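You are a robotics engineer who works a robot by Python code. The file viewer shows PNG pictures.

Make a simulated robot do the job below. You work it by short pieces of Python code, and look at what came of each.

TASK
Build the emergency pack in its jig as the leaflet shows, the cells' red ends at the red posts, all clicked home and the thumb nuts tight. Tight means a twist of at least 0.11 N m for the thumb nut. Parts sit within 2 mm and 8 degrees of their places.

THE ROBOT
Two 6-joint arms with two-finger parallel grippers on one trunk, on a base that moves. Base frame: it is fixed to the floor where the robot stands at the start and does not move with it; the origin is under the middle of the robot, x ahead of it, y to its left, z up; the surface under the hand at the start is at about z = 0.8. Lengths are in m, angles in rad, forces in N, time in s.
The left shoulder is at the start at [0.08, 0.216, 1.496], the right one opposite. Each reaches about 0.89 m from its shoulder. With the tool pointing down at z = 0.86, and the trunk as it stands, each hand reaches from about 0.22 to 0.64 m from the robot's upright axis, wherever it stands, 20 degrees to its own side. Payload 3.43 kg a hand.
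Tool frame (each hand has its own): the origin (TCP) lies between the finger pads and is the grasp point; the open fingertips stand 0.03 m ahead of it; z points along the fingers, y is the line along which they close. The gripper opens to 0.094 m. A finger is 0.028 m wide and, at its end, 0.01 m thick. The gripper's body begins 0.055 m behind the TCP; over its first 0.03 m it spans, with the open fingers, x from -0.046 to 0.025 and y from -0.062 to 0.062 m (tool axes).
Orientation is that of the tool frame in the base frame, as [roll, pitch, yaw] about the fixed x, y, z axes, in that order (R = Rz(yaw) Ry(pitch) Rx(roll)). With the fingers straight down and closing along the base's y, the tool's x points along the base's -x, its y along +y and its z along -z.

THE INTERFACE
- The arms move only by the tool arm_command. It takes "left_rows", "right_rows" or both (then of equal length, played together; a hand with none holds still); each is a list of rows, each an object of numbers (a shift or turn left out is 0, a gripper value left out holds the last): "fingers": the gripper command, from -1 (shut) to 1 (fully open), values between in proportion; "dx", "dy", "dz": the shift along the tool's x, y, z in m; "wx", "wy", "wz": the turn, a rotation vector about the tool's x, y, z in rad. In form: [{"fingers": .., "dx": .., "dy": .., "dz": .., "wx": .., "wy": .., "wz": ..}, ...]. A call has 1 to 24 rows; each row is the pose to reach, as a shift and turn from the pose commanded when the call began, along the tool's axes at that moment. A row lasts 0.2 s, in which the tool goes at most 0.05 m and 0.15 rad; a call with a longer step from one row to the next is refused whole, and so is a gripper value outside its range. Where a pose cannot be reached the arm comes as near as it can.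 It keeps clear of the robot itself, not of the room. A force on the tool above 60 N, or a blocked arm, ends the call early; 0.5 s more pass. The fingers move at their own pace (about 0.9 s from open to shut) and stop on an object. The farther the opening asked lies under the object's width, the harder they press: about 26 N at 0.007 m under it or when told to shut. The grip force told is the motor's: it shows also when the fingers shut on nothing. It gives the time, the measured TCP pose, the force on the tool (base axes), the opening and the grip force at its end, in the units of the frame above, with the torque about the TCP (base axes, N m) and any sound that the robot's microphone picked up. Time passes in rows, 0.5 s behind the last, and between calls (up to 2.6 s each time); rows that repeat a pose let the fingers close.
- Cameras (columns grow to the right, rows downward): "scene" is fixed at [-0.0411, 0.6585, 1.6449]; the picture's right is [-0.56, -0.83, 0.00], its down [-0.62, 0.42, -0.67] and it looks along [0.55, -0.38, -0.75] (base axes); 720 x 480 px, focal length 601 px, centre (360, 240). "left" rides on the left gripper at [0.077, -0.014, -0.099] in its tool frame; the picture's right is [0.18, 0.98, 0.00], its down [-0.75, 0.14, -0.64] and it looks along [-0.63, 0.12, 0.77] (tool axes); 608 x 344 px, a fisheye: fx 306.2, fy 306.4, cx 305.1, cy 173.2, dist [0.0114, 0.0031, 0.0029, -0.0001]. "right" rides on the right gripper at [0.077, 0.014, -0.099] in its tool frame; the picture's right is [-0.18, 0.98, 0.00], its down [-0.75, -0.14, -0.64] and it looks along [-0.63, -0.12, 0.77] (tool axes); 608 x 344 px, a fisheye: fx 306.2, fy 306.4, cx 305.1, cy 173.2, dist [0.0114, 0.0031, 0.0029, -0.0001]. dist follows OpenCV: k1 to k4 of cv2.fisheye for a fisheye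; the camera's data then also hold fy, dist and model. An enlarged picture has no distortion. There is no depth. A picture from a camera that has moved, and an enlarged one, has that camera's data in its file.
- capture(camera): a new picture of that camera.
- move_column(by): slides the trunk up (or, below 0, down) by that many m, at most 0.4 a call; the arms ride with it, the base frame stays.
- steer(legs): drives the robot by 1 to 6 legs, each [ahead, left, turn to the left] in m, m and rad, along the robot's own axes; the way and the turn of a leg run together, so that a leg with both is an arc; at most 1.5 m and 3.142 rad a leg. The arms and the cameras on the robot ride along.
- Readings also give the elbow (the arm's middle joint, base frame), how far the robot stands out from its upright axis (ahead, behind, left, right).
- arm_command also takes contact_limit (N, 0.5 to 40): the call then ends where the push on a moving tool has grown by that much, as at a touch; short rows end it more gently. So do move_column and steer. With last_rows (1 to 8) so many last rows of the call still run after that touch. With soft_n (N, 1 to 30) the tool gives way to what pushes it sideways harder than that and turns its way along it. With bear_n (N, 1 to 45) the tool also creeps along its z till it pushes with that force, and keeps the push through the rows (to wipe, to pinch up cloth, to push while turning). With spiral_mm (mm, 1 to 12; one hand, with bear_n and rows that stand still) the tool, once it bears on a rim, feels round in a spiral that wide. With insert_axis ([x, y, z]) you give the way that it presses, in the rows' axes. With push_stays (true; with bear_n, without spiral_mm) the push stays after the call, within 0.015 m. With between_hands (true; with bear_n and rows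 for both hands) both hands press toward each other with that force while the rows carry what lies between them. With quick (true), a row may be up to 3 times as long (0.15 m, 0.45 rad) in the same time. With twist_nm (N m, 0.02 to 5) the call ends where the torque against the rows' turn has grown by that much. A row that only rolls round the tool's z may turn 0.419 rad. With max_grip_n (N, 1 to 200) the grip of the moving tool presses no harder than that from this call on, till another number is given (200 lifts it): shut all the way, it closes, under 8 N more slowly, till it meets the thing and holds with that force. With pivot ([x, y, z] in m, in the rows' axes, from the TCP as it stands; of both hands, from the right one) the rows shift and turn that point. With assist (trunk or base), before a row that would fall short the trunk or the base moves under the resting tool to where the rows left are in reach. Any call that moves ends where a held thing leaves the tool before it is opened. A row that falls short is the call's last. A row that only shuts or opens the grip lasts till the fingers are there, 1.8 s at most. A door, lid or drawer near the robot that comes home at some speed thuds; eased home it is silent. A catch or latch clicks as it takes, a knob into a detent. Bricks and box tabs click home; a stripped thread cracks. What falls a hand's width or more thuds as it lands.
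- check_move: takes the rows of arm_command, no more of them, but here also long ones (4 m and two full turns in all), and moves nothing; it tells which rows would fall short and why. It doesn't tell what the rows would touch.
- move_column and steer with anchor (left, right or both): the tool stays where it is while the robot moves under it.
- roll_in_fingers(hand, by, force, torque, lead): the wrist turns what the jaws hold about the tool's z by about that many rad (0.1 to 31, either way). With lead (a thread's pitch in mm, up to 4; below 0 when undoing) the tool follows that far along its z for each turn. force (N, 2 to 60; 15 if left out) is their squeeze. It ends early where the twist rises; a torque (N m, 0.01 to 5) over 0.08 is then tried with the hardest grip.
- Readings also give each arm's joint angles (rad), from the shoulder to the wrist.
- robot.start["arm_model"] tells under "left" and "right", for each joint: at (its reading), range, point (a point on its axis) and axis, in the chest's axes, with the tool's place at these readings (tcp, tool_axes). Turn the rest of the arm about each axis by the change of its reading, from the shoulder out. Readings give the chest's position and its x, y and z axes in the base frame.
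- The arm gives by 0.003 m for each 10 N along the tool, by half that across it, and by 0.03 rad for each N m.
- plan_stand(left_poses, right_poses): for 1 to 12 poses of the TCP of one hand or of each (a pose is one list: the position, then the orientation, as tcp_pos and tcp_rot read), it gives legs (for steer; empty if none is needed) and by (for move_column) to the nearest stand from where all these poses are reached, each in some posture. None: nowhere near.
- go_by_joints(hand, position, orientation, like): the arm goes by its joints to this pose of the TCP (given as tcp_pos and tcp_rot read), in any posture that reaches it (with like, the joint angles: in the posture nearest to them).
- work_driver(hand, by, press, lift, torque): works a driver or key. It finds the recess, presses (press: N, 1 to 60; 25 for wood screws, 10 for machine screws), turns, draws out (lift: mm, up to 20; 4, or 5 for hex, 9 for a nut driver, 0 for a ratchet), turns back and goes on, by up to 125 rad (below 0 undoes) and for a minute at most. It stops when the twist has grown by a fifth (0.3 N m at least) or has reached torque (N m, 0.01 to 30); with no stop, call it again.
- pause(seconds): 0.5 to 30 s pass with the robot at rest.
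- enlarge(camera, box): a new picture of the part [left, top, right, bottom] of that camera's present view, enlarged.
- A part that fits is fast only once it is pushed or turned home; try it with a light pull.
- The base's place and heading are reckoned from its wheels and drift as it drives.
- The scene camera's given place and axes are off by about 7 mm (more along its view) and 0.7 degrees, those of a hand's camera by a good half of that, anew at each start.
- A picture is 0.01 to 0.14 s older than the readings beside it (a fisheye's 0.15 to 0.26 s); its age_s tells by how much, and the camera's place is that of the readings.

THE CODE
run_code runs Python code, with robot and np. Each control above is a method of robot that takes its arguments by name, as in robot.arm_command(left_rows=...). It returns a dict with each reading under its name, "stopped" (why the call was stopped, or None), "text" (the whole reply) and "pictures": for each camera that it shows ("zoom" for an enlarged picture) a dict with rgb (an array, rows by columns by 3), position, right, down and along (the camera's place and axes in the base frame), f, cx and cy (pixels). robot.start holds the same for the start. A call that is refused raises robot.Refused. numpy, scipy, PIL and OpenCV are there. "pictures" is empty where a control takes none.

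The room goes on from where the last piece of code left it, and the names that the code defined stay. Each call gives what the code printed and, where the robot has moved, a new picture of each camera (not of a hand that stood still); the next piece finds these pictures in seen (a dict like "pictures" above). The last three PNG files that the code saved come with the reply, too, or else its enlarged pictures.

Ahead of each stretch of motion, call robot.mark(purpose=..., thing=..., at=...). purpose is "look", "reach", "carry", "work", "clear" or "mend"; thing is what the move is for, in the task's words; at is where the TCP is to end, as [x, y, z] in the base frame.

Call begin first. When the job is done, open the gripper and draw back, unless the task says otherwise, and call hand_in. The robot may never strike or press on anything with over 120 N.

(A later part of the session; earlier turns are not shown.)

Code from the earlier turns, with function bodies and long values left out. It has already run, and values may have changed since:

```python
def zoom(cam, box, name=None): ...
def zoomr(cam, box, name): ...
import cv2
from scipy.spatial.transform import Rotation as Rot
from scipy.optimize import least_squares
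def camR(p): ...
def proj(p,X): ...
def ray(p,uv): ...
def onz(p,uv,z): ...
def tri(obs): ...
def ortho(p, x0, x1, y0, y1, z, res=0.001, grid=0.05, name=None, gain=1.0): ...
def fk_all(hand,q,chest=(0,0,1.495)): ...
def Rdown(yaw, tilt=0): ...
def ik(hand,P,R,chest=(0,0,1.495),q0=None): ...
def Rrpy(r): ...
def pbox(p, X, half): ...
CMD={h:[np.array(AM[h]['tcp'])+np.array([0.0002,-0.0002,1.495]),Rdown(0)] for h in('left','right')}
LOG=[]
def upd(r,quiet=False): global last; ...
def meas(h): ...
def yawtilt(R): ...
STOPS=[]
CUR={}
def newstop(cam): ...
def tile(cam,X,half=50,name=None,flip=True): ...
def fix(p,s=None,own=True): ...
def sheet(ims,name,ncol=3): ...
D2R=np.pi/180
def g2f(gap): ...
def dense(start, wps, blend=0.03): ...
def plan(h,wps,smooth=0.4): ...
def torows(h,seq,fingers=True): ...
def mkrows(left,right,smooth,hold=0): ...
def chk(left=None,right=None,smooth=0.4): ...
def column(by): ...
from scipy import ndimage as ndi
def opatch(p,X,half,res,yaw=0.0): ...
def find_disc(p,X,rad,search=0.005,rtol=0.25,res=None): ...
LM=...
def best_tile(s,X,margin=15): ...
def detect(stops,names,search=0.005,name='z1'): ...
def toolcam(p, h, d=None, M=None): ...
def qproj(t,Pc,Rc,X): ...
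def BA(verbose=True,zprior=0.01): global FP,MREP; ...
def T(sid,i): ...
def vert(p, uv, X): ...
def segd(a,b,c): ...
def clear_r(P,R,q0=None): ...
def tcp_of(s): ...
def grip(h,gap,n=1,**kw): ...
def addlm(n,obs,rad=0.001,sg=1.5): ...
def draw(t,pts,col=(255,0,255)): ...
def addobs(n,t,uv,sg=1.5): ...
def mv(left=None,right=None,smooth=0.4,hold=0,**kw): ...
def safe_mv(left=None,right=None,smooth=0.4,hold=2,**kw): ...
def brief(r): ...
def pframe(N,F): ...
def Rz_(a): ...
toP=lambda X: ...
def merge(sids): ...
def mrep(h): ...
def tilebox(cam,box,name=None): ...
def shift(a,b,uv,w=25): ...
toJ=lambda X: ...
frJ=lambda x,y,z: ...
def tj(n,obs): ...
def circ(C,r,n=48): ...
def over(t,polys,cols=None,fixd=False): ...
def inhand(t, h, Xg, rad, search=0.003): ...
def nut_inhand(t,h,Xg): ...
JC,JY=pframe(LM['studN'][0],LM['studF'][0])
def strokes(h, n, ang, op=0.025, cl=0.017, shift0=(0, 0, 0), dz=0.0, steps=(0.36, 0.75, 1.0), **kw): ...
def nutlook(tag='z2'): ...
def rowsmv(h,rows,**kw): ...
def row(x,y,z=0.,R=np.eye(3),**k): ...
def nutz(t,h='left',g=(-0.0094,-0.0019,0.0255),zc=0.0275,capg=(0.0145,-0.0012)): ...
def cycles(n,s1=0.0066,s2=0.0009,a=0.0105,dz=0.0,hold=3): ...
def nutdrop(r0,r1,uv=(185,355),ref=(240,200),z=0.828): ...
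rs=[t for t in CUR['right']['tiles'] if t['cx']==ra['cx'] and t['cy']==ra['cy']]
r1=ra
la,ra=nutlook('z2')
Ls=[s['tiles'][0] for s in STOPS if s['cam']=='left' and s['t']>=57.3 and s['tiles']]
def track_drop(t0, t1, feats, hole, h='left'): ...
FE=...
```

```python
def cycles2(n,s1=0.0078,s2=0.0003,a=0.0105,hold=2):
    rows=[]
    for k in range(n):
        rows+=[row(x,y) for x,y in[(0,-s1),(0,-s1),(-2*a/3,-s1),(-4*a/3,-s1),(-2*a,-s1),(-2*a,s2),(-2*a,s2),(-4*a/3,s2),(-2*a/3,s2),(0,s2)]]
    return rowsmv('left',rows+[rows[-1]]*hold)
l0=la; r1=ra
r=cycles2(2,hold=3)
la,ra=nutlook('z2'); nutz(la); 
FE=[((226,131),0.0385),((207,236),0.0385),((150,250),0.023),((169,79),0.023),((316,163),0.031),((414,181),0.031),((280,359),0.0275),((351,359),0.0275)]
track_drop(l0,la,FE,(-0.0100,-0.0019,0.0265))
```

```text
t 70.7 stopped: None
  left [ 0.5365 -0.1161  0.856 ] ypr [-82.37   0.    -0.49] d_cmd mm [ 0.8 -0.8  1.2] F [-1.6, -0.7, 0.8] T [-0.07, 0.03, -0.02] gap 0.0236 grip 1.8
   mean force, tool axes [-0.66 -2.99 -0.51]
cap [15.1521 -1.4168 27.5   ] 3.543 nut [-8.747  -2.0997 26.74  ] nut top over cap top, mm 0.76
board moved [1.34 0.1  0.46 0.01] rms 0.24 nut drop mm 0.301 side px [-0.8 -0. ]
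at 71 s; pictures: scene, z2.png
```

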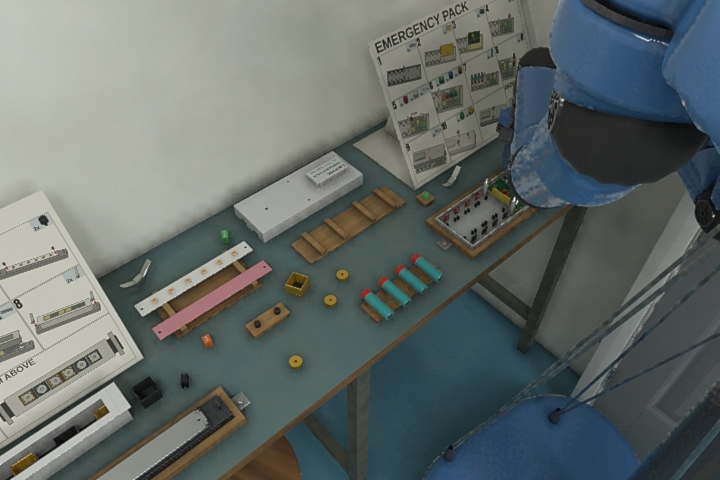

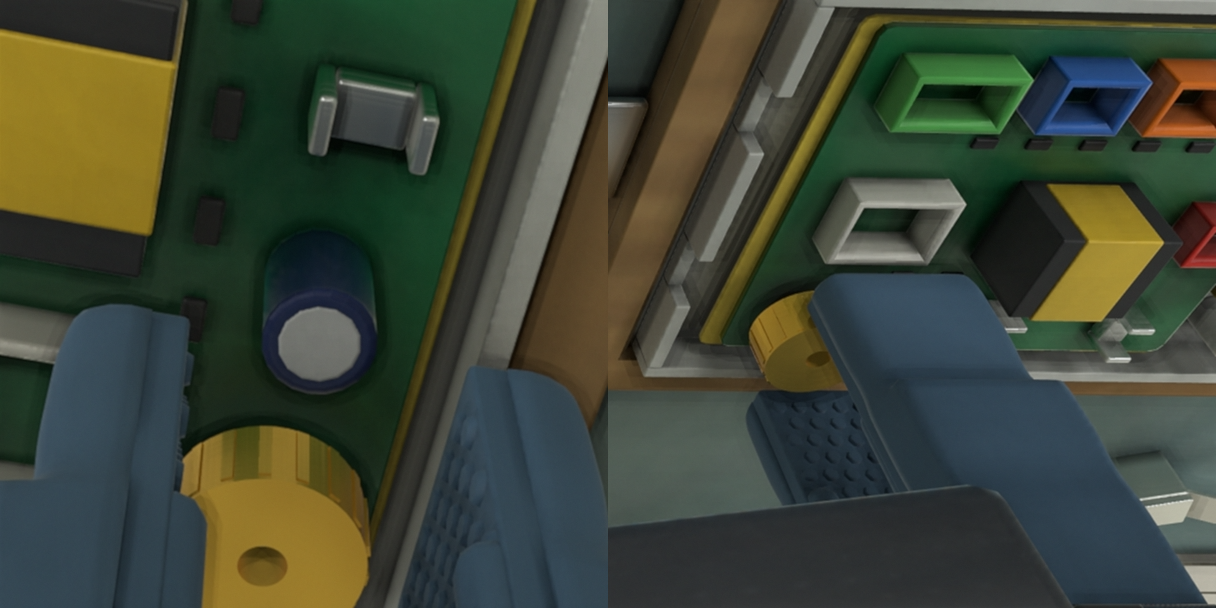

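```python
l0=la; r1=ra
r=cycles2(2,s1=0.0098,s2=0.002,a=0.0102,hold=3)
la,ra=nutlook('z2'); nutz(la); 
def FEof(t,t0=None): return [((226,113),0.0385),((209,220),0.0385),((153,233),0.023),((174,62),0.023),((319,146),0.031),((418,164),0.031),((283,342),0.0275),((354,342),0.0275)]
track_drop(l0,la,FEof(l0),(-0.0093,-0.0021,0.027))
```

```text
t 75.4 stopped: None
  left [ 0.5359 -0.1172  0.8557] ypr [-82.37  -0.06  -0.55] d_cmd mm [-1.8 -2.2  0.9] F [-5.2, -2.9, 1.2] T [-0.04, 0.14, -0.04] gap 0.0241 grip 2.7
   mean force, tool axes [-1.17 -5.57 -1.2 ]
cap [14.2862 -0.9716 27.5   ] 3.566 nut [-9.5857 -2.26   26.8   ] nut top over cap top, mm 0.7
board moved [-0.2   0.33 -1.19 -1.77] rms 0.16 nut drop mm 0.519 side px [-6.  -0.1]
at 75 s; pictures: scene, z2.png
```

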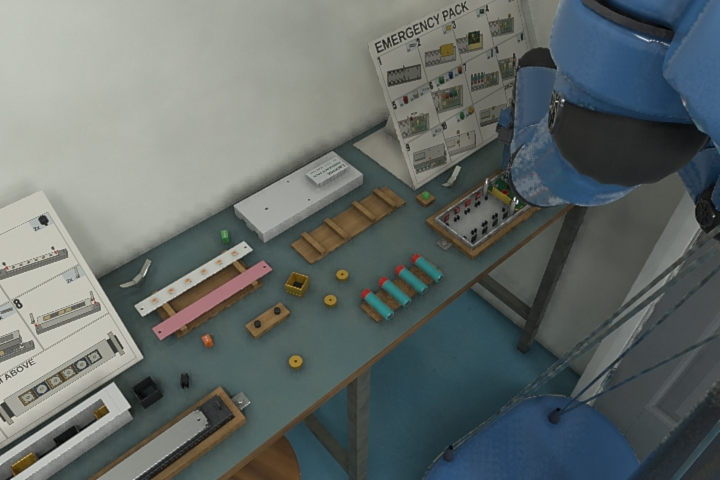

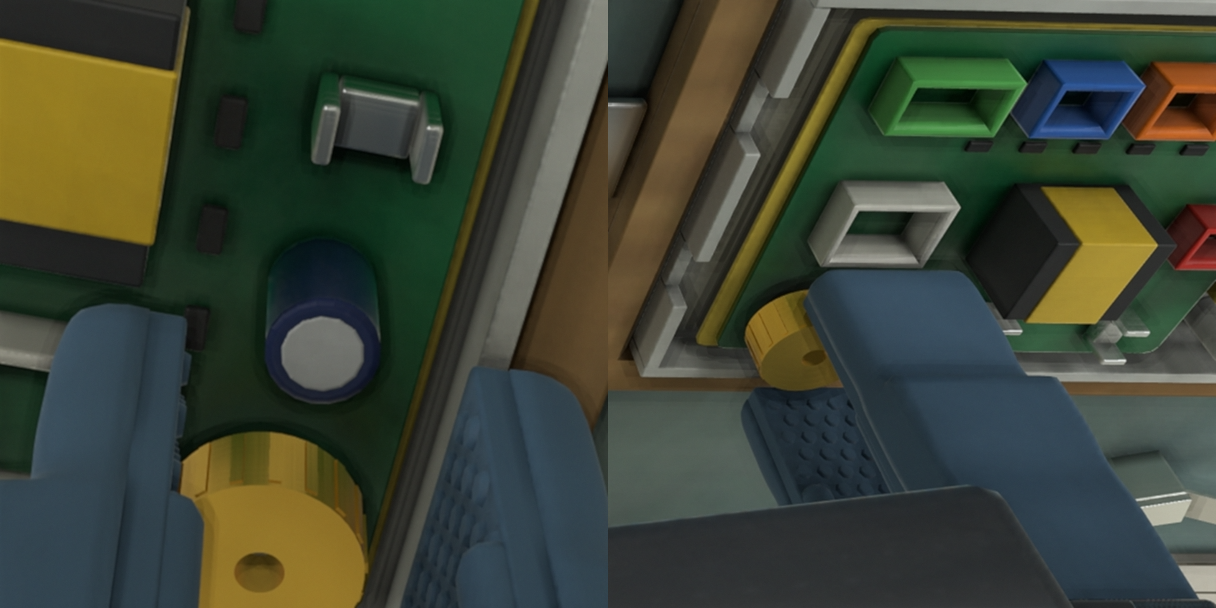

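```python
rs=[t for t in CUR['right']['tiles'] if t['cx']==ra['cx'] and t['cy']==ra['cy']]
RT0=rs[0]  # tray where the studs were measured
TRF=[((145,152),0.8152),((78,288),0.8152),((36,368),0.8152),((170,92),0.8152)]
def trayshift(t1,t0=None,F=None):
    t0=t0 or RT0; F=F or TRF; p=fix(t1)
    D=[onz(p,np.array(uv)+shift(t0,t1,uv,14)[0],z)-onz(p,uv,z) for uv,z in F]
    return np.median(D,0),np.std(D,0)
def yellowmask(im):
    f=im.astype(float); return (f[...,0]>1.08*f[...,1])&(f[...,2]<0.45*f[...,1])&(f[...,0]>50)
def nut_z_right(t,S):
    p=fix(t); d,sd=trayshift(t); C=S+d
    f=ndi.gaussian_filter(t['rgb'].astype(float),(0.7,0.7,0)); Y=f[...,0]-f[...,2]
    best=[]
    view=C[:2]-p['position'][:2]; a0=np.arctan2(view[1],view[0])
    ang=a0+np.radians(np.arange(-75,-5,3))
    for z in np.arange(0.822,0.832,0.00005):
        v=[]
        for rr in(0.0098,0.0104):
            uv=proj(p,np.c_[C[0]+rr*np.cos(ang),C[1]+rr*np.sin(ang),0*ang+z]); v.append(ndi.map_coordinates(Y,[uv[:,1],uv[:,0]],order=1))
        best.append((np.mean(v[0]-v[1]),z))
    return max(best)[1],toJ(C)[:2]-toJ(S)[:2],sd[:2]*1000
for t in rs[2:]: print(nut_z_right(t,LM['studF'][0]))
```

```text
(np.float64(0.830399999999999), array([-0.53, -0.67]), array([0.1571, 0.1689]))
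(np.float64(0.830249999999999), array([-0.74, -0.16]), array([0.1076, 0.1425]))
(np.float64(0.8268499999999994), array([-1.38, -0.48]), array([0.1234, 0.2452]))
(np.float64(0.8300499999999991), array([0.11, 0.4 ]), array([0.1617, 0.1628]))
(np.float64(0.8296999999999991), array([0.01, 0.45]), array([0.0845, 0.112 ]))
(np.float64(0.8290499999999992), array([0.08, 0.3 ]), array([0.1145, 0.1271]))
(np.float64(0.8287999999999992), array([0.  , 0.46]), array([0.0873, 0.1153]))
(np.float64(0.8282999999999993), array([ 0.1 , -0.11]), array([0.1017, 0.1195]))
at 75 s; pictures: none, as the robot has not moved
```

```python
t=tilebox('left',[255,100,355,200],'z2'); X,r2,e2=nut_inhand(t,'left',(-0.0096,-0.0022,0.026)); print(X,r2,e2,'tips z',0.8283-(0.03-X[2]))
print(tcp_of(CUR['left']),CMD['left'][0])
for s_ in [s for s in STOPS if s['cam']=='left' and s['t']>=54 and s['tiles']]:
    print(s_['t'],tcp_of(s_)[0],s_['P'],s_['cmd'][0])
```

```text
[-0.0093 -0.0023  0.0265] 0.010029044477297378 9.798446707798321e-05 tips z 0.8247902030633495
(array([ 0.5363, -0.1172,  0.8557]), array([[-0.1342,  0.9909, -0.01  ],
       [ 0.991 ,  0.1342, -0.0017],
       [-0.0004, -0.0102, -0.9999]])) [ 0.5377 -0.115   0.8548]
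54.0 [ 0.5348 -0.1279  0.8548] [ 0.5354 -0.1288  0.8532] [ 0.5329 -0.1263  0.8548]
56.1 [ 0.5339 -0.1378  0.8554] [ 0.5341 -0.1379  0.8551] [ 0.5313 -0.1371  0.8548]
57.4 [ 0.536  -0.1161  0.8558] [ 0.5359 -0.1167  0.8556] [ 0.5345 -0.1155  0.8548]
61.7 [ 0.5355 -0.1169  0.8538] [ 0.5366 -0.1165  0.8536] [ 0.5345 -0.1155  0.8548]
66.0 [ 0.5354 -0.1164  0.8545] [ 0.5356 -0.1159  0.8555] [ 0.5354 -0.1153  0.8548]
70.7 [ 0.5361 -0.118   0.856 ] [ 0.5365 -0.1161  0.856 ] [ 0.5357 -0.1153  0.8548]
75.4 [ 0.5363 -0.1172  0.8557] [ 0.5359 -0.1172  0.8557] [ 0.5377 -0.115   0.8548]
at 75 s; pictures: z2.png
```

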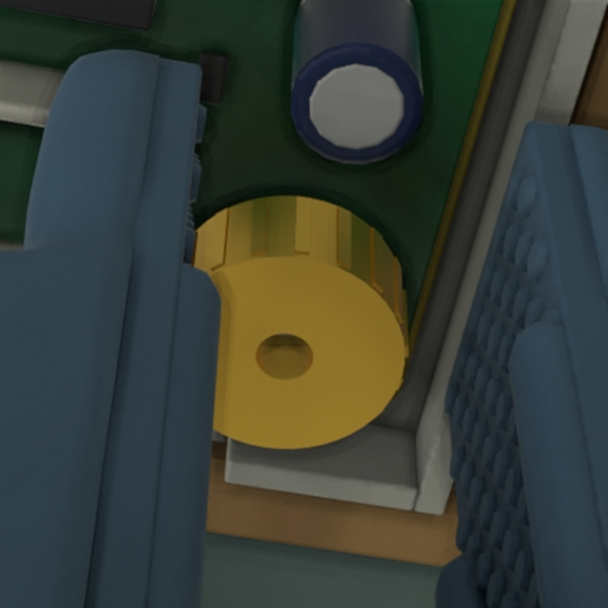

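```python
def seqmv(h,seq,**kw):
    # seq: world poses (P,R,finger command or None)
    return rowsmv(h,torows(h,seq),**kw)
Rl=CMD['left'][1].copy(); th=5*D2R; Rtl=Rl@Rot.from_rotvec([th,0,0]).as_matrix(); piv=np.array([0,-0.0115,0.03])
Pb=CMD['left'][0]+Rl@piv-Rtl@piv+[0,0,-0.0012]
def cyc(n,Pb,Rl,Rt_,s1=0.0112,a=0.0102):
    return [(Pb+Rl@np.array([x,y,0]),Rt_,None) for k in range(n) for x,y in[(0,-s1),(-a,-s1),(-2*a,-s1),(-2*a,0),(-a,0),(0,0)]]
Pb=Pb+Rl@np.array([0,-0.0004,0])
sq=[(Pb+Rl@np.array([0,-0.005,0]),Rtl,None)]+cyc(3,Pb,Rl,Rtl); sq+=[sq[-1]]*2
r=seqmv('left',sq)
la,ra=nutlook('z2'); print(nut_z_right(ra,LM['studF'][0]))
```

```text
t 79.7 stopped: None
  left [ 0.5394 -0.1176  0.8522] ypr [-82.43   0.23  -5.53] d_cmd mm [-0.4 -2.8 -0.3] F [-6.7, -2.9, 1.5] T [-0.08, 0.15, -0.05] gap 0.0246 grip 3.1
   mean force, tool axes [-1.9  -6.4  -0.71]
(np.float64(0.8276499999999993), array([1.25, 0.72]), array([0.5085, 0.5355]))
at 80 s; pictures: scene, left, z2.png
```

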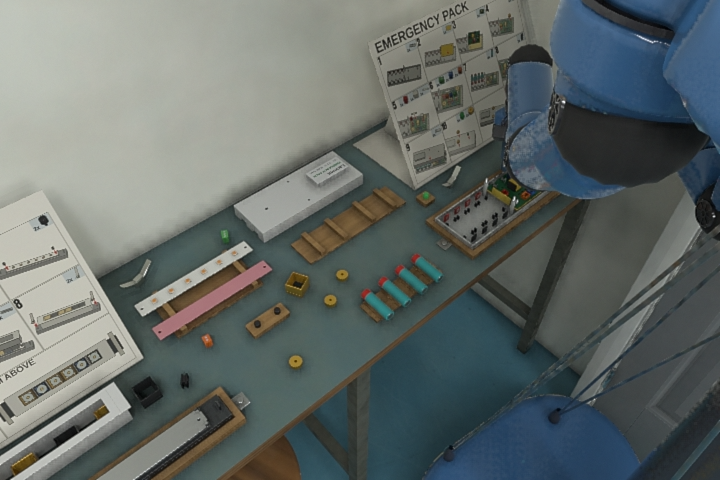

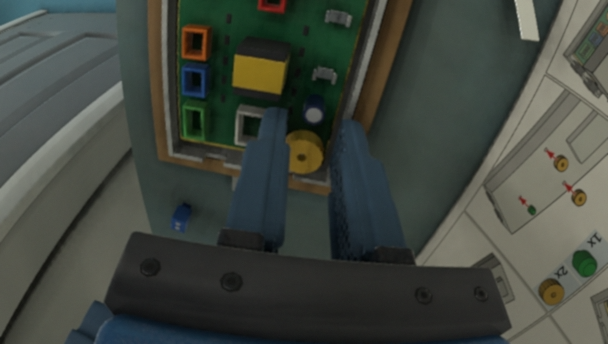

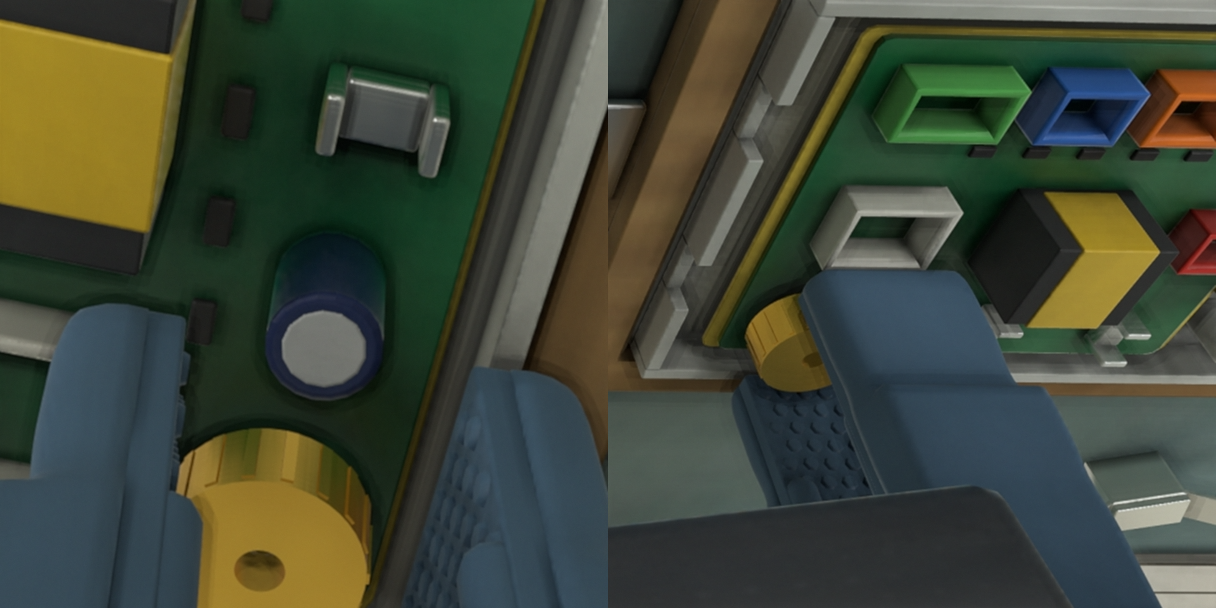

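```python
Pb=Pb+Rl@np.array([0,-0.0016,0])
def cyc(n,Pb,Rl,Rt_,s1=0.0086,a=0.0105):
    return [(Pb+Rl@np.array([x,y,0]),Rt_,None) for k in range(n) for x,y in[(-0.001,-s1),(-a,-s1),(-2*a,-s1),(-2*a+0.001,0),(-a,0),(0,0)]]
def spin(n=4):
    sq=cyc(n,Pb,Rl,Rtl); r=seqmv('left',sq)
    ra=tilebox('right',[410,130,510,230]); print(nut_z_right(ra,LM['studF'][0])); return ra
a1=spin(); a2=spin()
sheet([a1['rgb'],a2['rgb']],'z2',2)
```

```text
t 84.9 stopped: None
  left [ 0.5389 -0.1179  0.8532] ypr [-82.43   0.17  -5.48] d_cmd mm [ 0.6 -2.9  0.7] F [-4.8, -2.6, 1.2] T [-0.04, 0.16, -0.06] gap 0.0242 grip 2.4
(np.float64(0.8276999999999993), array([0.52, 0.67]), array([0.1534, 0.1591]))
t 90.1 stopped: None
  left [ 0.5388 -0.1183  0.8529] ypr [-82.43   0.23  -5.25] d_cmd mm [ 0.5 -3.3  0.4] F [-3.4, -2.4, 0.2] T [-0.09, 0.09, -0.01] gap 0.0238 grip 1.7
(np.float64(0.8276999999999993), array([0.5 , 0.76]), array([0.0693, 0.1012]))
at 90 s; pictures: scene, z2.png
```

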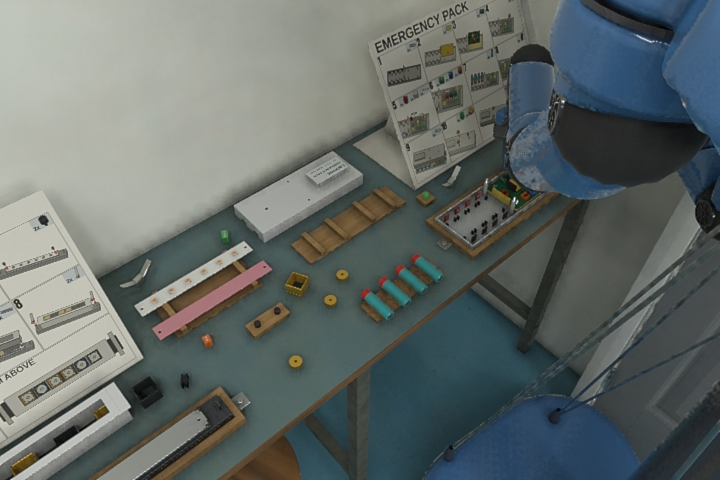

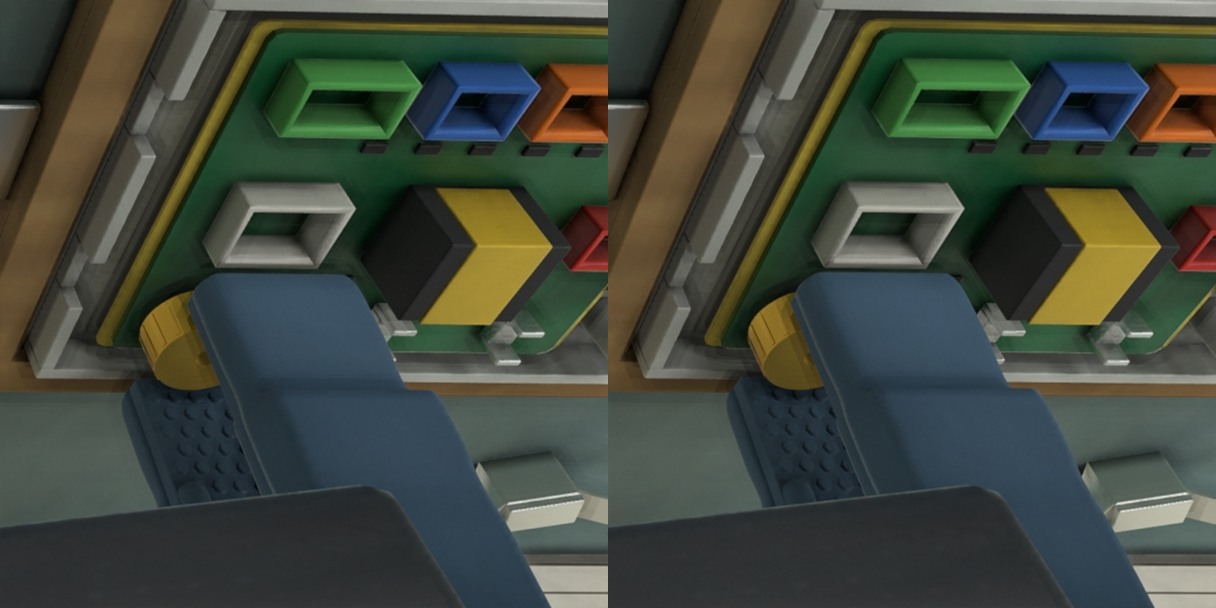

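```python
Ra=Rdown(JY+(-90+20)*D2R)
r=safe_mv([dict(P=(0.5329,-0.1263,0.8535),R=Rdown(JY-88*D2R),v=0.03,gap=0.026),dict(P=(0.5329,-0.1263,0.8535),R=Ra)],smooth=0.2,hold=2)
la=tilebox('left',[255,75,365,185]); ra=tilebox('right',[410,130,510,230]); sheet([la['rgb'],ra['rgb']],'z2',2)
print(nut_inhand(la,'left',(0,0,0.0265)))
```

```text
t 92.1 stopped: None
  left [ 0.5346 -0.1284  0.8535] ypr [-62.31   0.29  -0.32] d_cmd mm [ 1.7 -2.1 -0. ] F [0.3, 0.1, 0.1] T [0.01, 0.03, -0.01] gap 0.0258 grip 0.4
(array([0.0007, 0.001 , 0.0256]), np.float64(0.010143193289186949), np.float64(6.211606840029709e-05))
at 92 s; pictures: scene, left, z2.png
```

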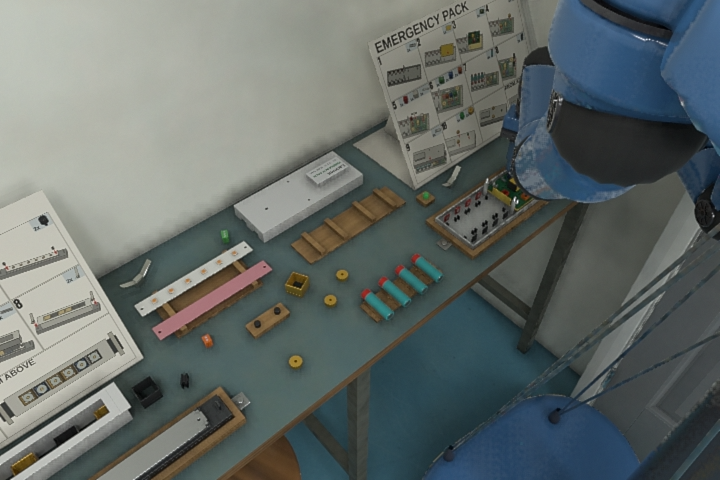

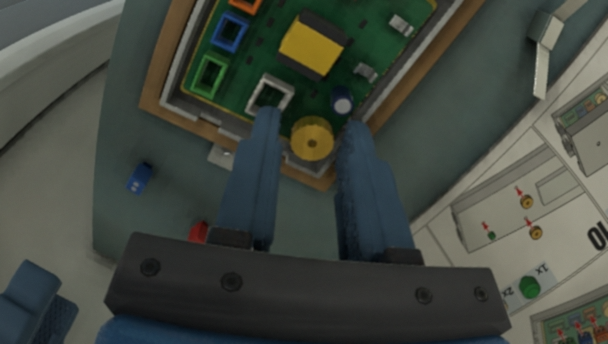

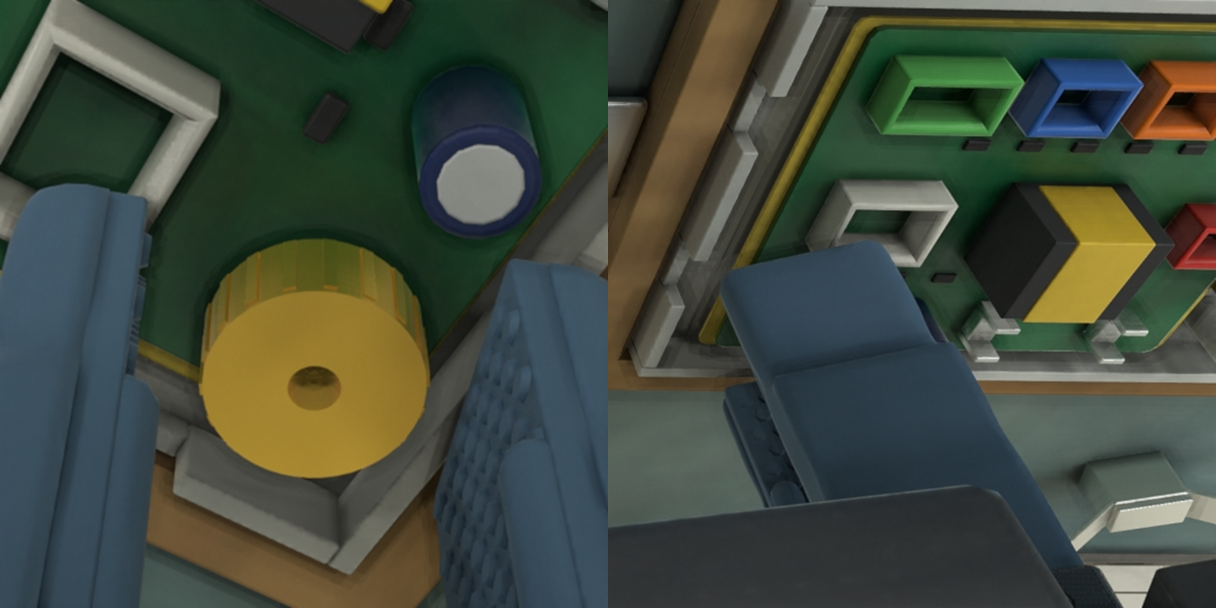

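```python
r=rowsmv('left',[row(0.0006,0.0008,-0.0003),row(0.0006,0.0008,-0.0003,fingers=-1.0)])
y0=yawtilt(meas('left')[1])[0]
rows=[dict(wz=0.04*(k+1)) for k in range(21)]
r=rowsmv('left',rows,twist_nm=0.12); print('turned deg',y0-yawtilt(meas('left')[1])[0]); print(r['text'][-500:])
```

```text
t 93.0 stopped: None
  left [ 0.5353 -0.1273  0.8547] ypr [-62.43   0.29  -0.32] d_cmd mm [ 2.  -1.9  0.9] F [0.5, -0.3, 1.1] T [-0.02, 0.02, 0.0] gap 0.0187 grip 25.5
t 94.1 stopped: stopped in row 3 (left hand): the torque grew by the amount asked; the commanded pose is now the measured one
  left [ 0.5341 -0.1271  0.8538] ypr [-66.44   0.29  -0.26] d_cmd mm [0. 0. 0.] F [-0.6, 0.2, -1.7] T [-0.04, -0.01, -0.01] gap 0.0186 grip 26.2
turned deg 4.0107045659157805
1.988, -0.787]
right_elbow: [0.1604, -0.1521, 1.0069]
left joints allow a turn about the tool's z of: [2.618, -3.316]
trunk travel left (down, up): [-0.702, 0.138]
robot x, y, heading: [0.0707, 0.0616, -0.0]
stands out: [0.521, 0.381, 0.368, 0.408]
chest position: [0.0688, 0.0665, 1.3719]
chest axes: [[1.0, 0.0018, -0.0001], [-0.0018, 1.0, 0.0001], [0.0001, -0.0001, 1.0]]
stops so far: 1
stopped in row 3 (left hand): the torque grew by the amount asked; the commanded pose is now the measured one
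at 94 s; pictures: scene, left
```

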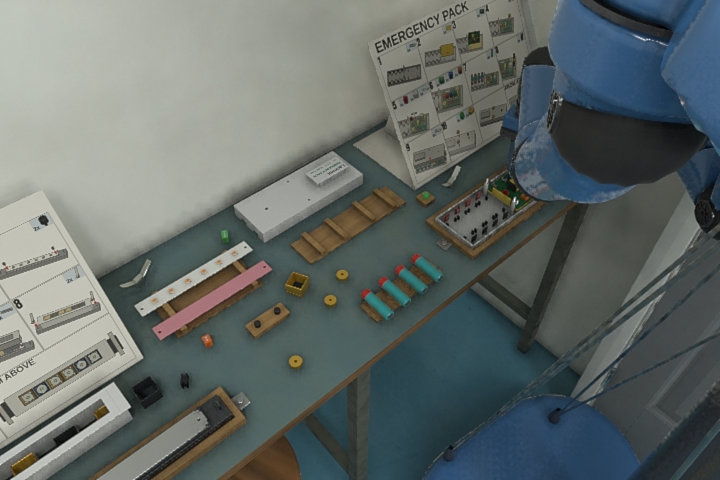

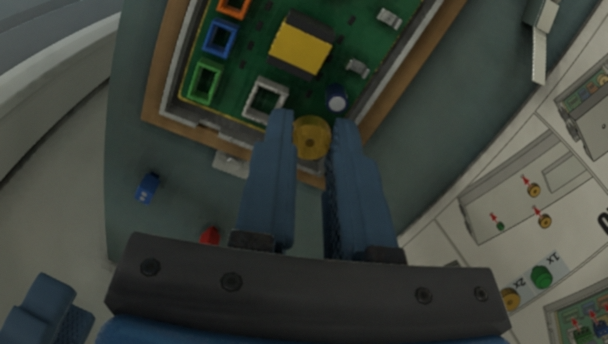

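```python
y0=yawtilt(meas('left')[1])[0]
rows=[dict(wz=0.006*(k+1)) for k in range(8)]; rows+=[rows[-1]]*1
r=rowsmv('left',rows,twist_nm=0.19); print('turned deg',y0-yawtilt(meas('left')[1])[0])
```

```text
t 96.9 stopped: None
  left [ 0.5342 -0.127   0.8538] ypr [-68.96   0.4   -0.32] d_cmd mm [0.1 0.1 0. ] F [-1.5, 0.7, 0.5] T [-0.03, 0.01, 0.07] gap 0.0186 grip 25.9
turned deg 2.521014298575622
at 97 s; pictures: scene
```

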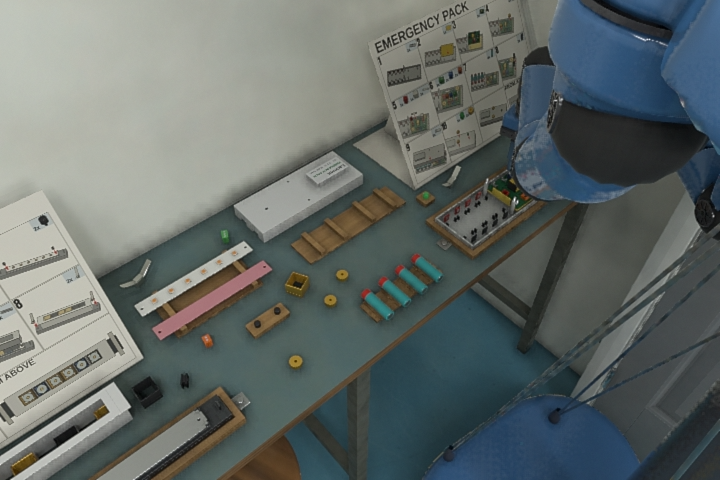

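```python
y0=yawtilt(meas('left')[1])[0]
rows=[dict(wz=0.02*(k+1)) for k in range(20)]
r=rowsmv('left',rows,twist_nm=0.11); print('turned deg',y0-yawtilt(meas('left')[1])[0])
la,ra=nutlook('z2')
```

```text
t 104.7 stopped: None
  left [ 0.5338 -0.1273  0.8541] ypr [-92.05   0.29  -0.26] d_cmd mm [-0.3 -0.2  0.3] F [1.6, -0.4, -0.5] T [-0.03, -0.03, 0.03] gap 0.0186 grip 26.2
turned deg 23.090199143772153
at 106 s; pictures: scene, left, z2.png
```

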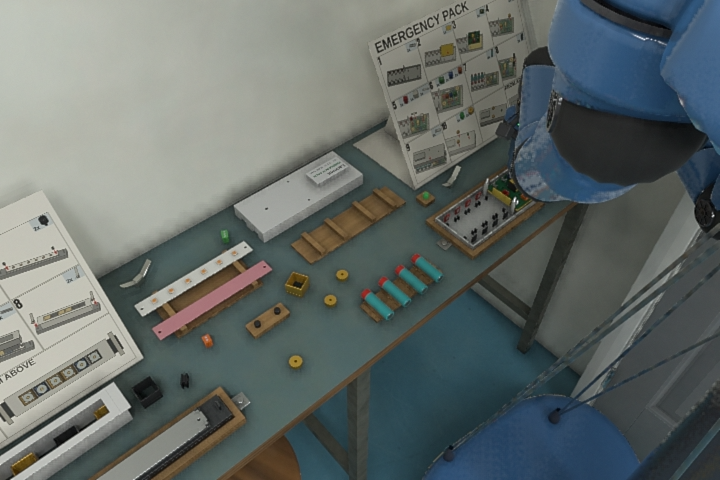

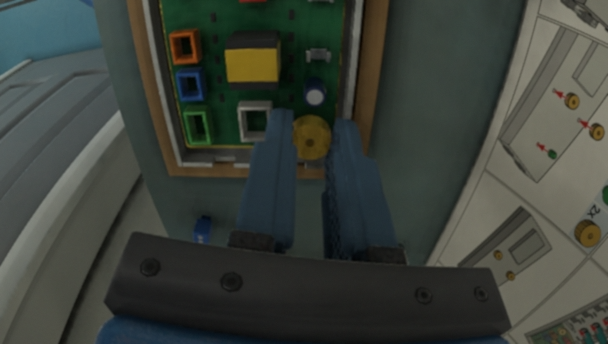

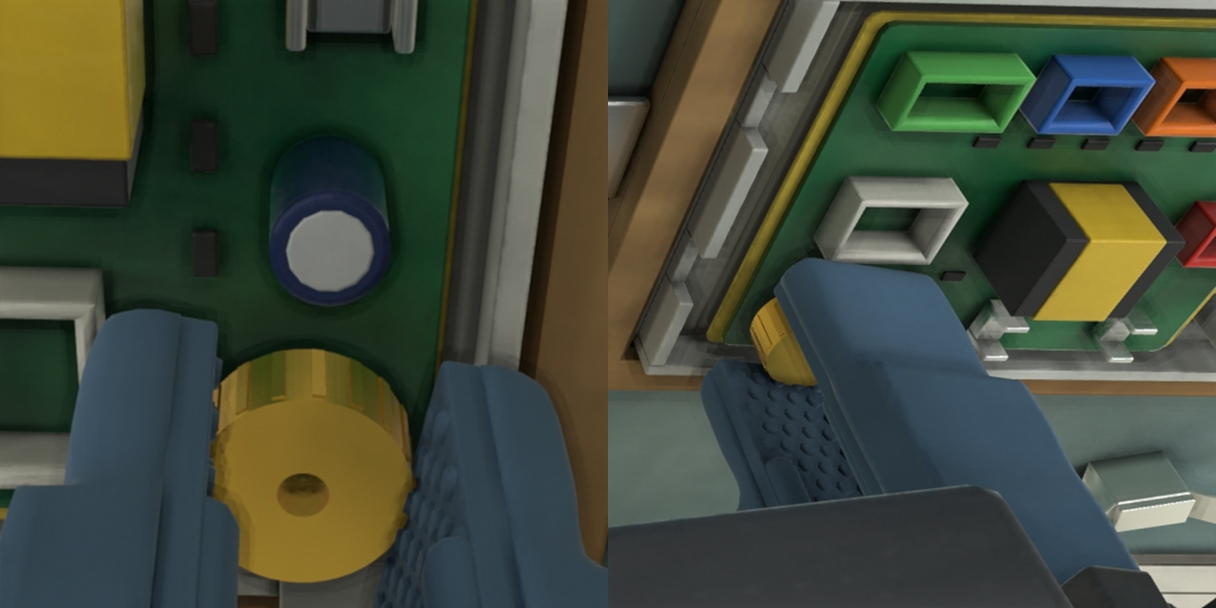

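```python
def unwrap(t,g,h='left',a0=-70,a1=70):
    W,r2,e=nut_inhand(t,h,g); q=toolcam(t,h)
    ang=np.radians(np.arange(a0,a1,0.125)); rows=[]
    for dz in np.arange(-0.002,0.009,0.00008):
        rr=0.0102+min(dz,0); 
        rows.append(proj(q,np.c_[W[0]+rr*np.cos(ang),W[1]+rr*np.sin(ang),0*ang+W[2]+max(dz,0)]))
    uv=np.array(rows,np.float32); im=cv2.remap(t['rgb'],uv[...,0],uv[...,1],cv2.INTER_CUBIC)
    im=np.clip(im*1.5,0,255).astype(np.uint8)
    for a in range(a0,a1,10): cv2.line(im,(int((a-a0)*8),0),(int((a-a0)*8),8),(255,255,255),1); cv2.putText(im,str(a),(int((a-a0)*8)+2,16),cv2.FONT_HERSHEY_SIMPLEX,0.4,(0,0,0),1)
    print(W*1000); return im
s92=[s for s in STOPS if s['cam']=='left' and abs(s['t']-92.1)<0.1][0]
s48=[s for s in STOPS if s['cam']=='left' and abs(s['t']-48.1)<0.1][0]; s45=[s for s in STOPS if s['cam']=='left' and abs(s['t']-45.6)<0.1][0]
sheet([unwrap(s45['tiles'][0],(-0.0007,0,0.0255)),unwrap(s48['tiles'][0],(-0.0007,0,0.0255)),unwrap(s92['tiles'][0],(0.0007,0.001,0.0256)),unwrap(la,(0.0005,0,0.0256))],'z1',1)
```

```text
[-0.235   0.0163 24.8107]
[-0.4081  0.0349 25.034 ]
[ 0.8629  0.9414 25.3172]
[ 0.3615  0.0491 26.2112]
at 106 s; pictures: z1.png
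```

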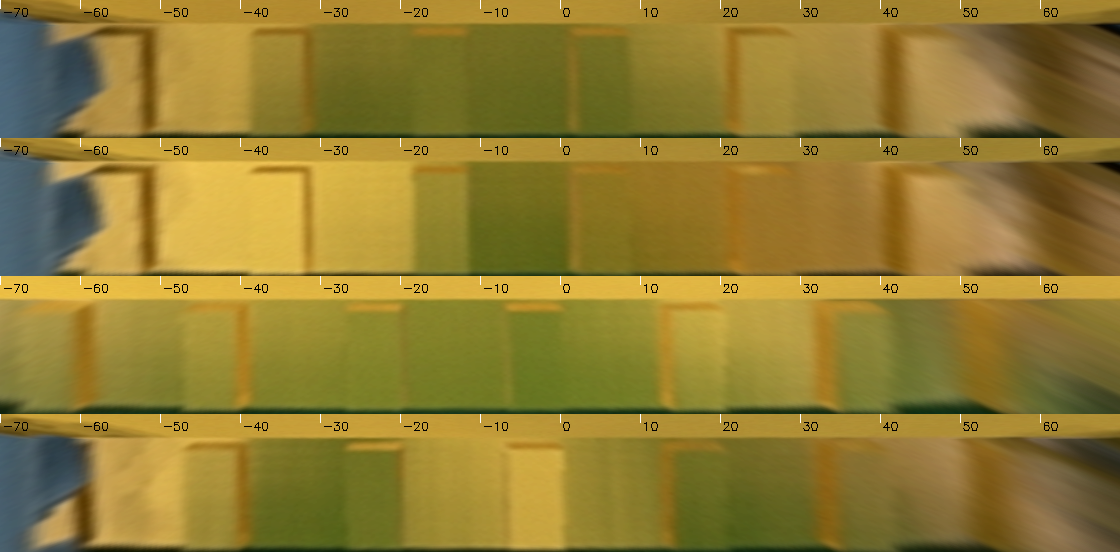

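```python
y0=yawtilt(meas('left')[1])[0]
rows=[dict(wz=0.025*(k+1)) for k in range(15)]
r=rowsmv('left',rows,twist_nm=0.14); print('turned deg',y0-yawtilt(meas('left')[1])[0])
```

```text
t 113.2 stopped: None
  left [ 0.5346 -0.1273  0.854 ] ypr [-113.19    0.06   -0.26] d_cmd mm [ 0.5 -0.2  0.2] F [-0.2, 0.0, -1.1] T [0.01, -0.04, 0.04] gap 0.019 grip 26.3
turned deg 21.142142640327364
at 113 s; pictures: scene, left
```

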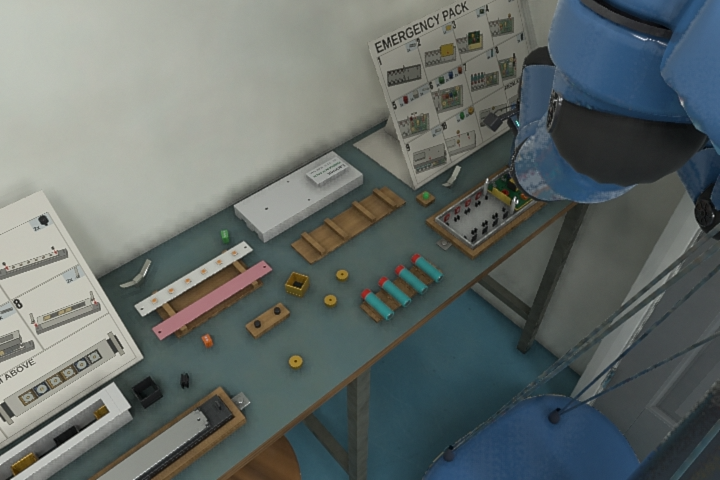

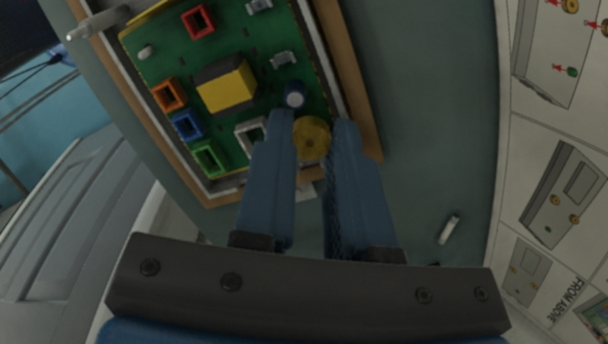

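```python
l0=la
la,ra=nutlook('z2')
sheet([unwrap(l0,(0.0005,0,0.0256)),unwrap(la,(0.0005,0,0.0256))],'z1',1)
print(nut_z_right(ra,LM['studF'][0]))
```

```text
[ 0.3615  0.0491 26.2112]
[ 0.1781  0.0044 26.1008]
(np.float64(0.8277499999999993), array([-0.22, -0.24]), array([0.0439, 0.1676]))
at 113 s; pictures: z2.png, z1.png
```

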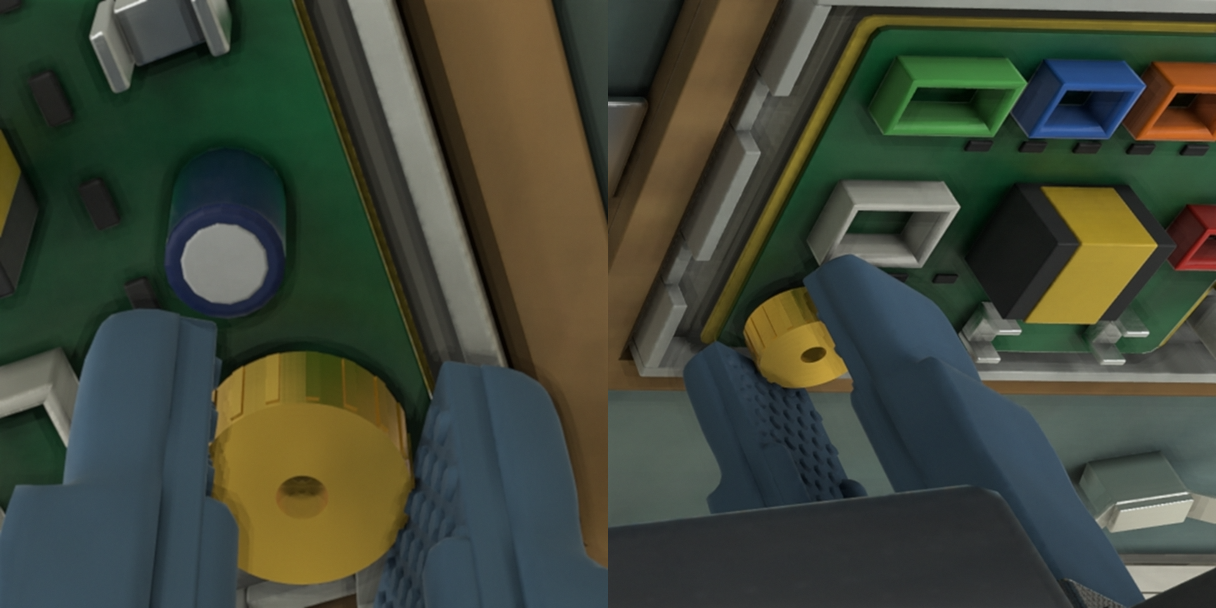

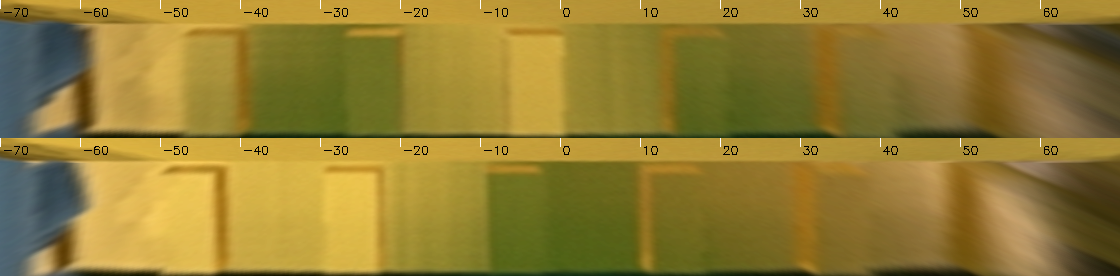

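```python
def topview(t,g,half=0.0112,res=0.00004):
    W,r2,e=nut_inhand(t,'left',g); q=toolcam(t,'left'); n=int(half/res); a=np.arange(-n,n+1)*res
    G=W+a[:,None,None]*np.array([1,0,0])+a[None,:,None]*np.array([0,1,0]); uv=proj(q,G).astype(np.float32)
    im=cv2.remap(t['rgb'],uv[...,0],uv[...,1],cv2.INTER_CUBIC).astype(float)
    hp=ndi.gaussian_filter(im[...,0],2)-ndi.gaussian_filter(im[...,0],20)
    return np.clip(im*1.4,0,255).astype(np.uint8),np.repeat(np.clip(128+hp*25,0,255).astype(np.uint8)[...,None],3,2)
v=[topview(s92['tiles'][0],(0.0007,0.001,0.0256)),topview(l0,(0.0005,0,0.0256)),topview(la,(0.0005,0,0.0256))]
sheet([x[0] for x in v]+[x[1] for x in v],'z1',3)
```

```text
at 113 s; pictures: z1.png
```

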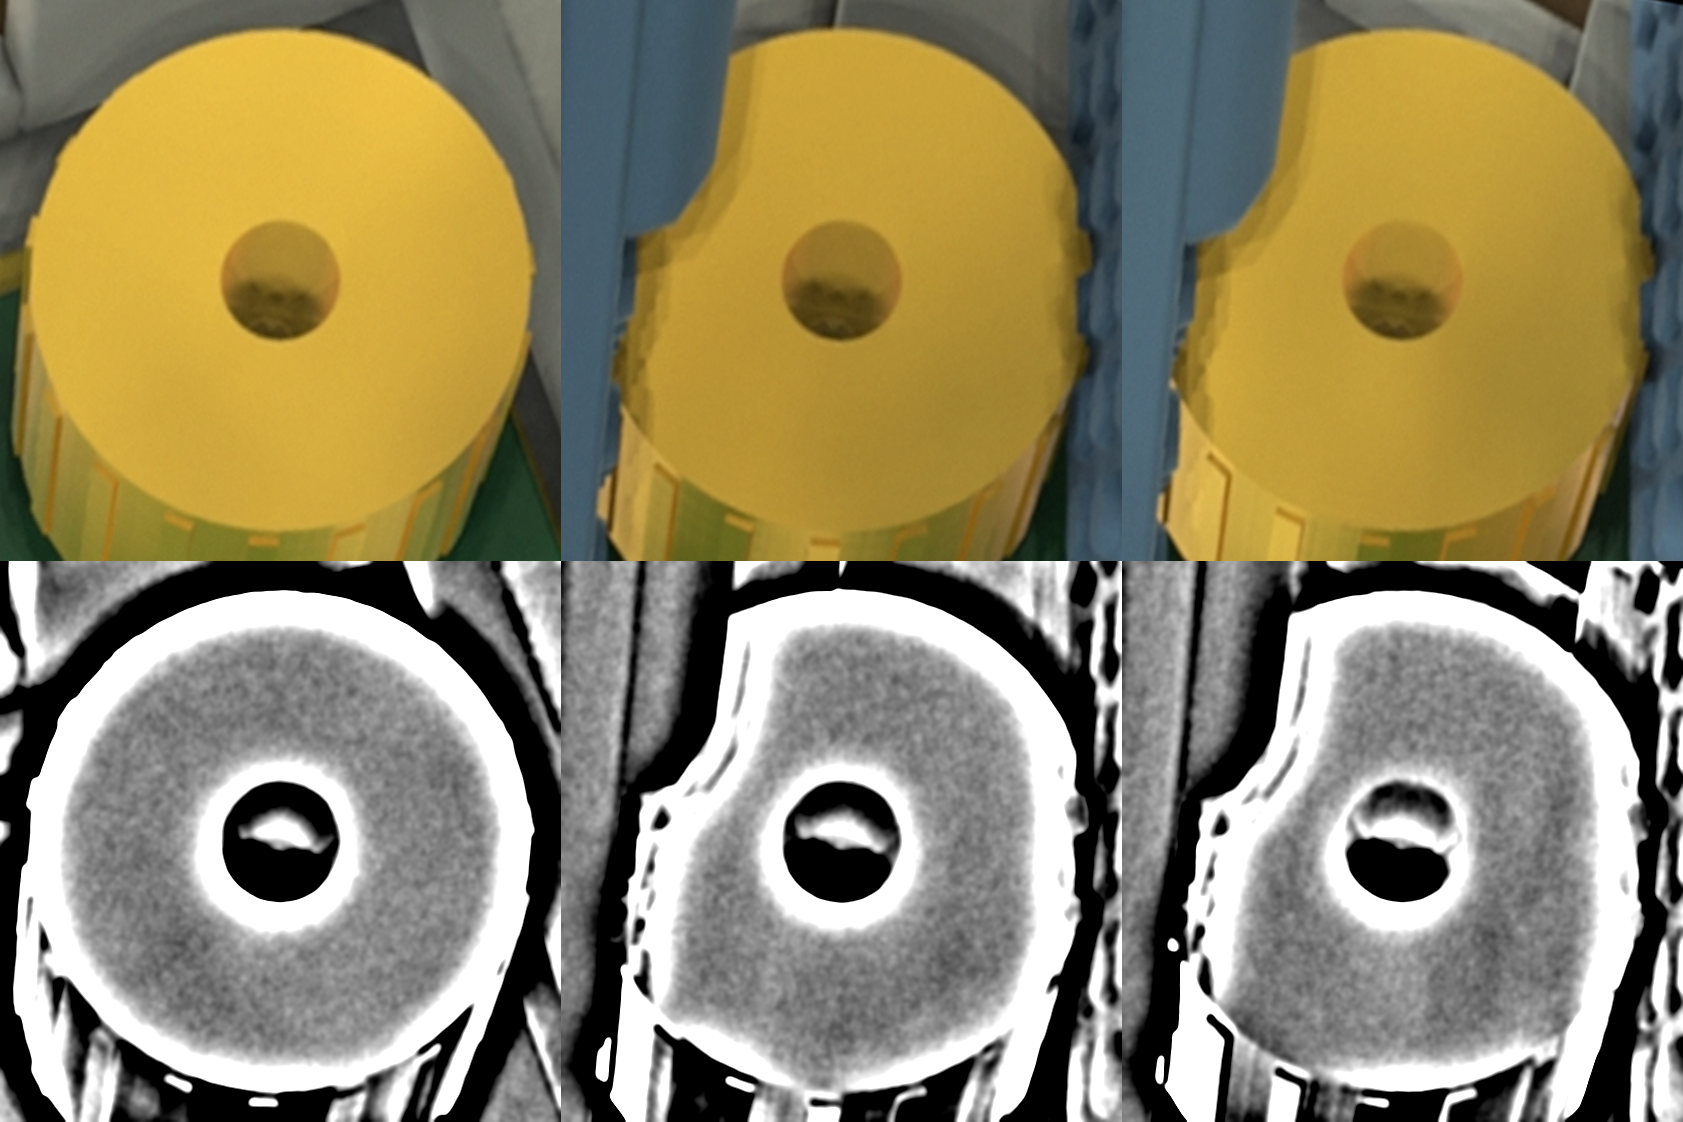

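```python
r=rowsmv('left',[dict(fingers=g2f(0.026)),dict(wz=-0.25),dict(wz=-0.5),dict(wz=-0.62),dict(wz=-0.62)])
y0=yawtilt(meas('left')[1])[0]
r=robot.roll_in_fingers(hand='left',by=0.45,force=26,torque=0.15,lead=0.7)
upd(r); print([k for k in r.keys() if not k.startswith(('left_','right_'))]); print('yaw change',y0-yawtilt(meas('left')[1])[0])
l0=la; la,ra=nutlook('z2')
sheet([unwrap(l0,(0.0005,0,0.0256)),unwrap(la,(0.0005,0,0.0256))],'z1',1)
```

```text
t 114.8 stopped: None
  left [ 0.5337 -0.1278  0.855 ] ypr [-78.24   0.17  -0.21] d_cmd mm [-0.4 -0.7  1.2] F [0.1, -0.3, -0.3] T [-0.02, 0.02, 0.04] gap 0.026 grip 0.0
t 125.0 stopped: the twist at the wrist rose to the torque asked for
  left [ 0.5334 -0.1276  0.8545] ypr [-83.11   0.23  -0.21] d_cmd mm [-0.7 -0.5  0.7] F [0.1, -0.5, -0.5] T [-0.01, 0.0, 0.01] gap 0.0295 grip 0.1
   | fingers rolled: 0.035
   | strokes: 2
   | stopped: the twist at the wrist rose to the torque asked for
['stopped', 'text', 't', 'trunk travel left (down, up)', 'robot x, y, heading', 'stands out', 'chest position', 'chest axes', 'stops so far', 'fingers rolled', 'strokes', 'pictures']
yaw change 4.870141258611994
[ 0.1781  0.0044 26.1008]
[ 0.3112  0.2427 26.4375]
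at 125 s; pictures: scene, left, z2.png, z1.png
```

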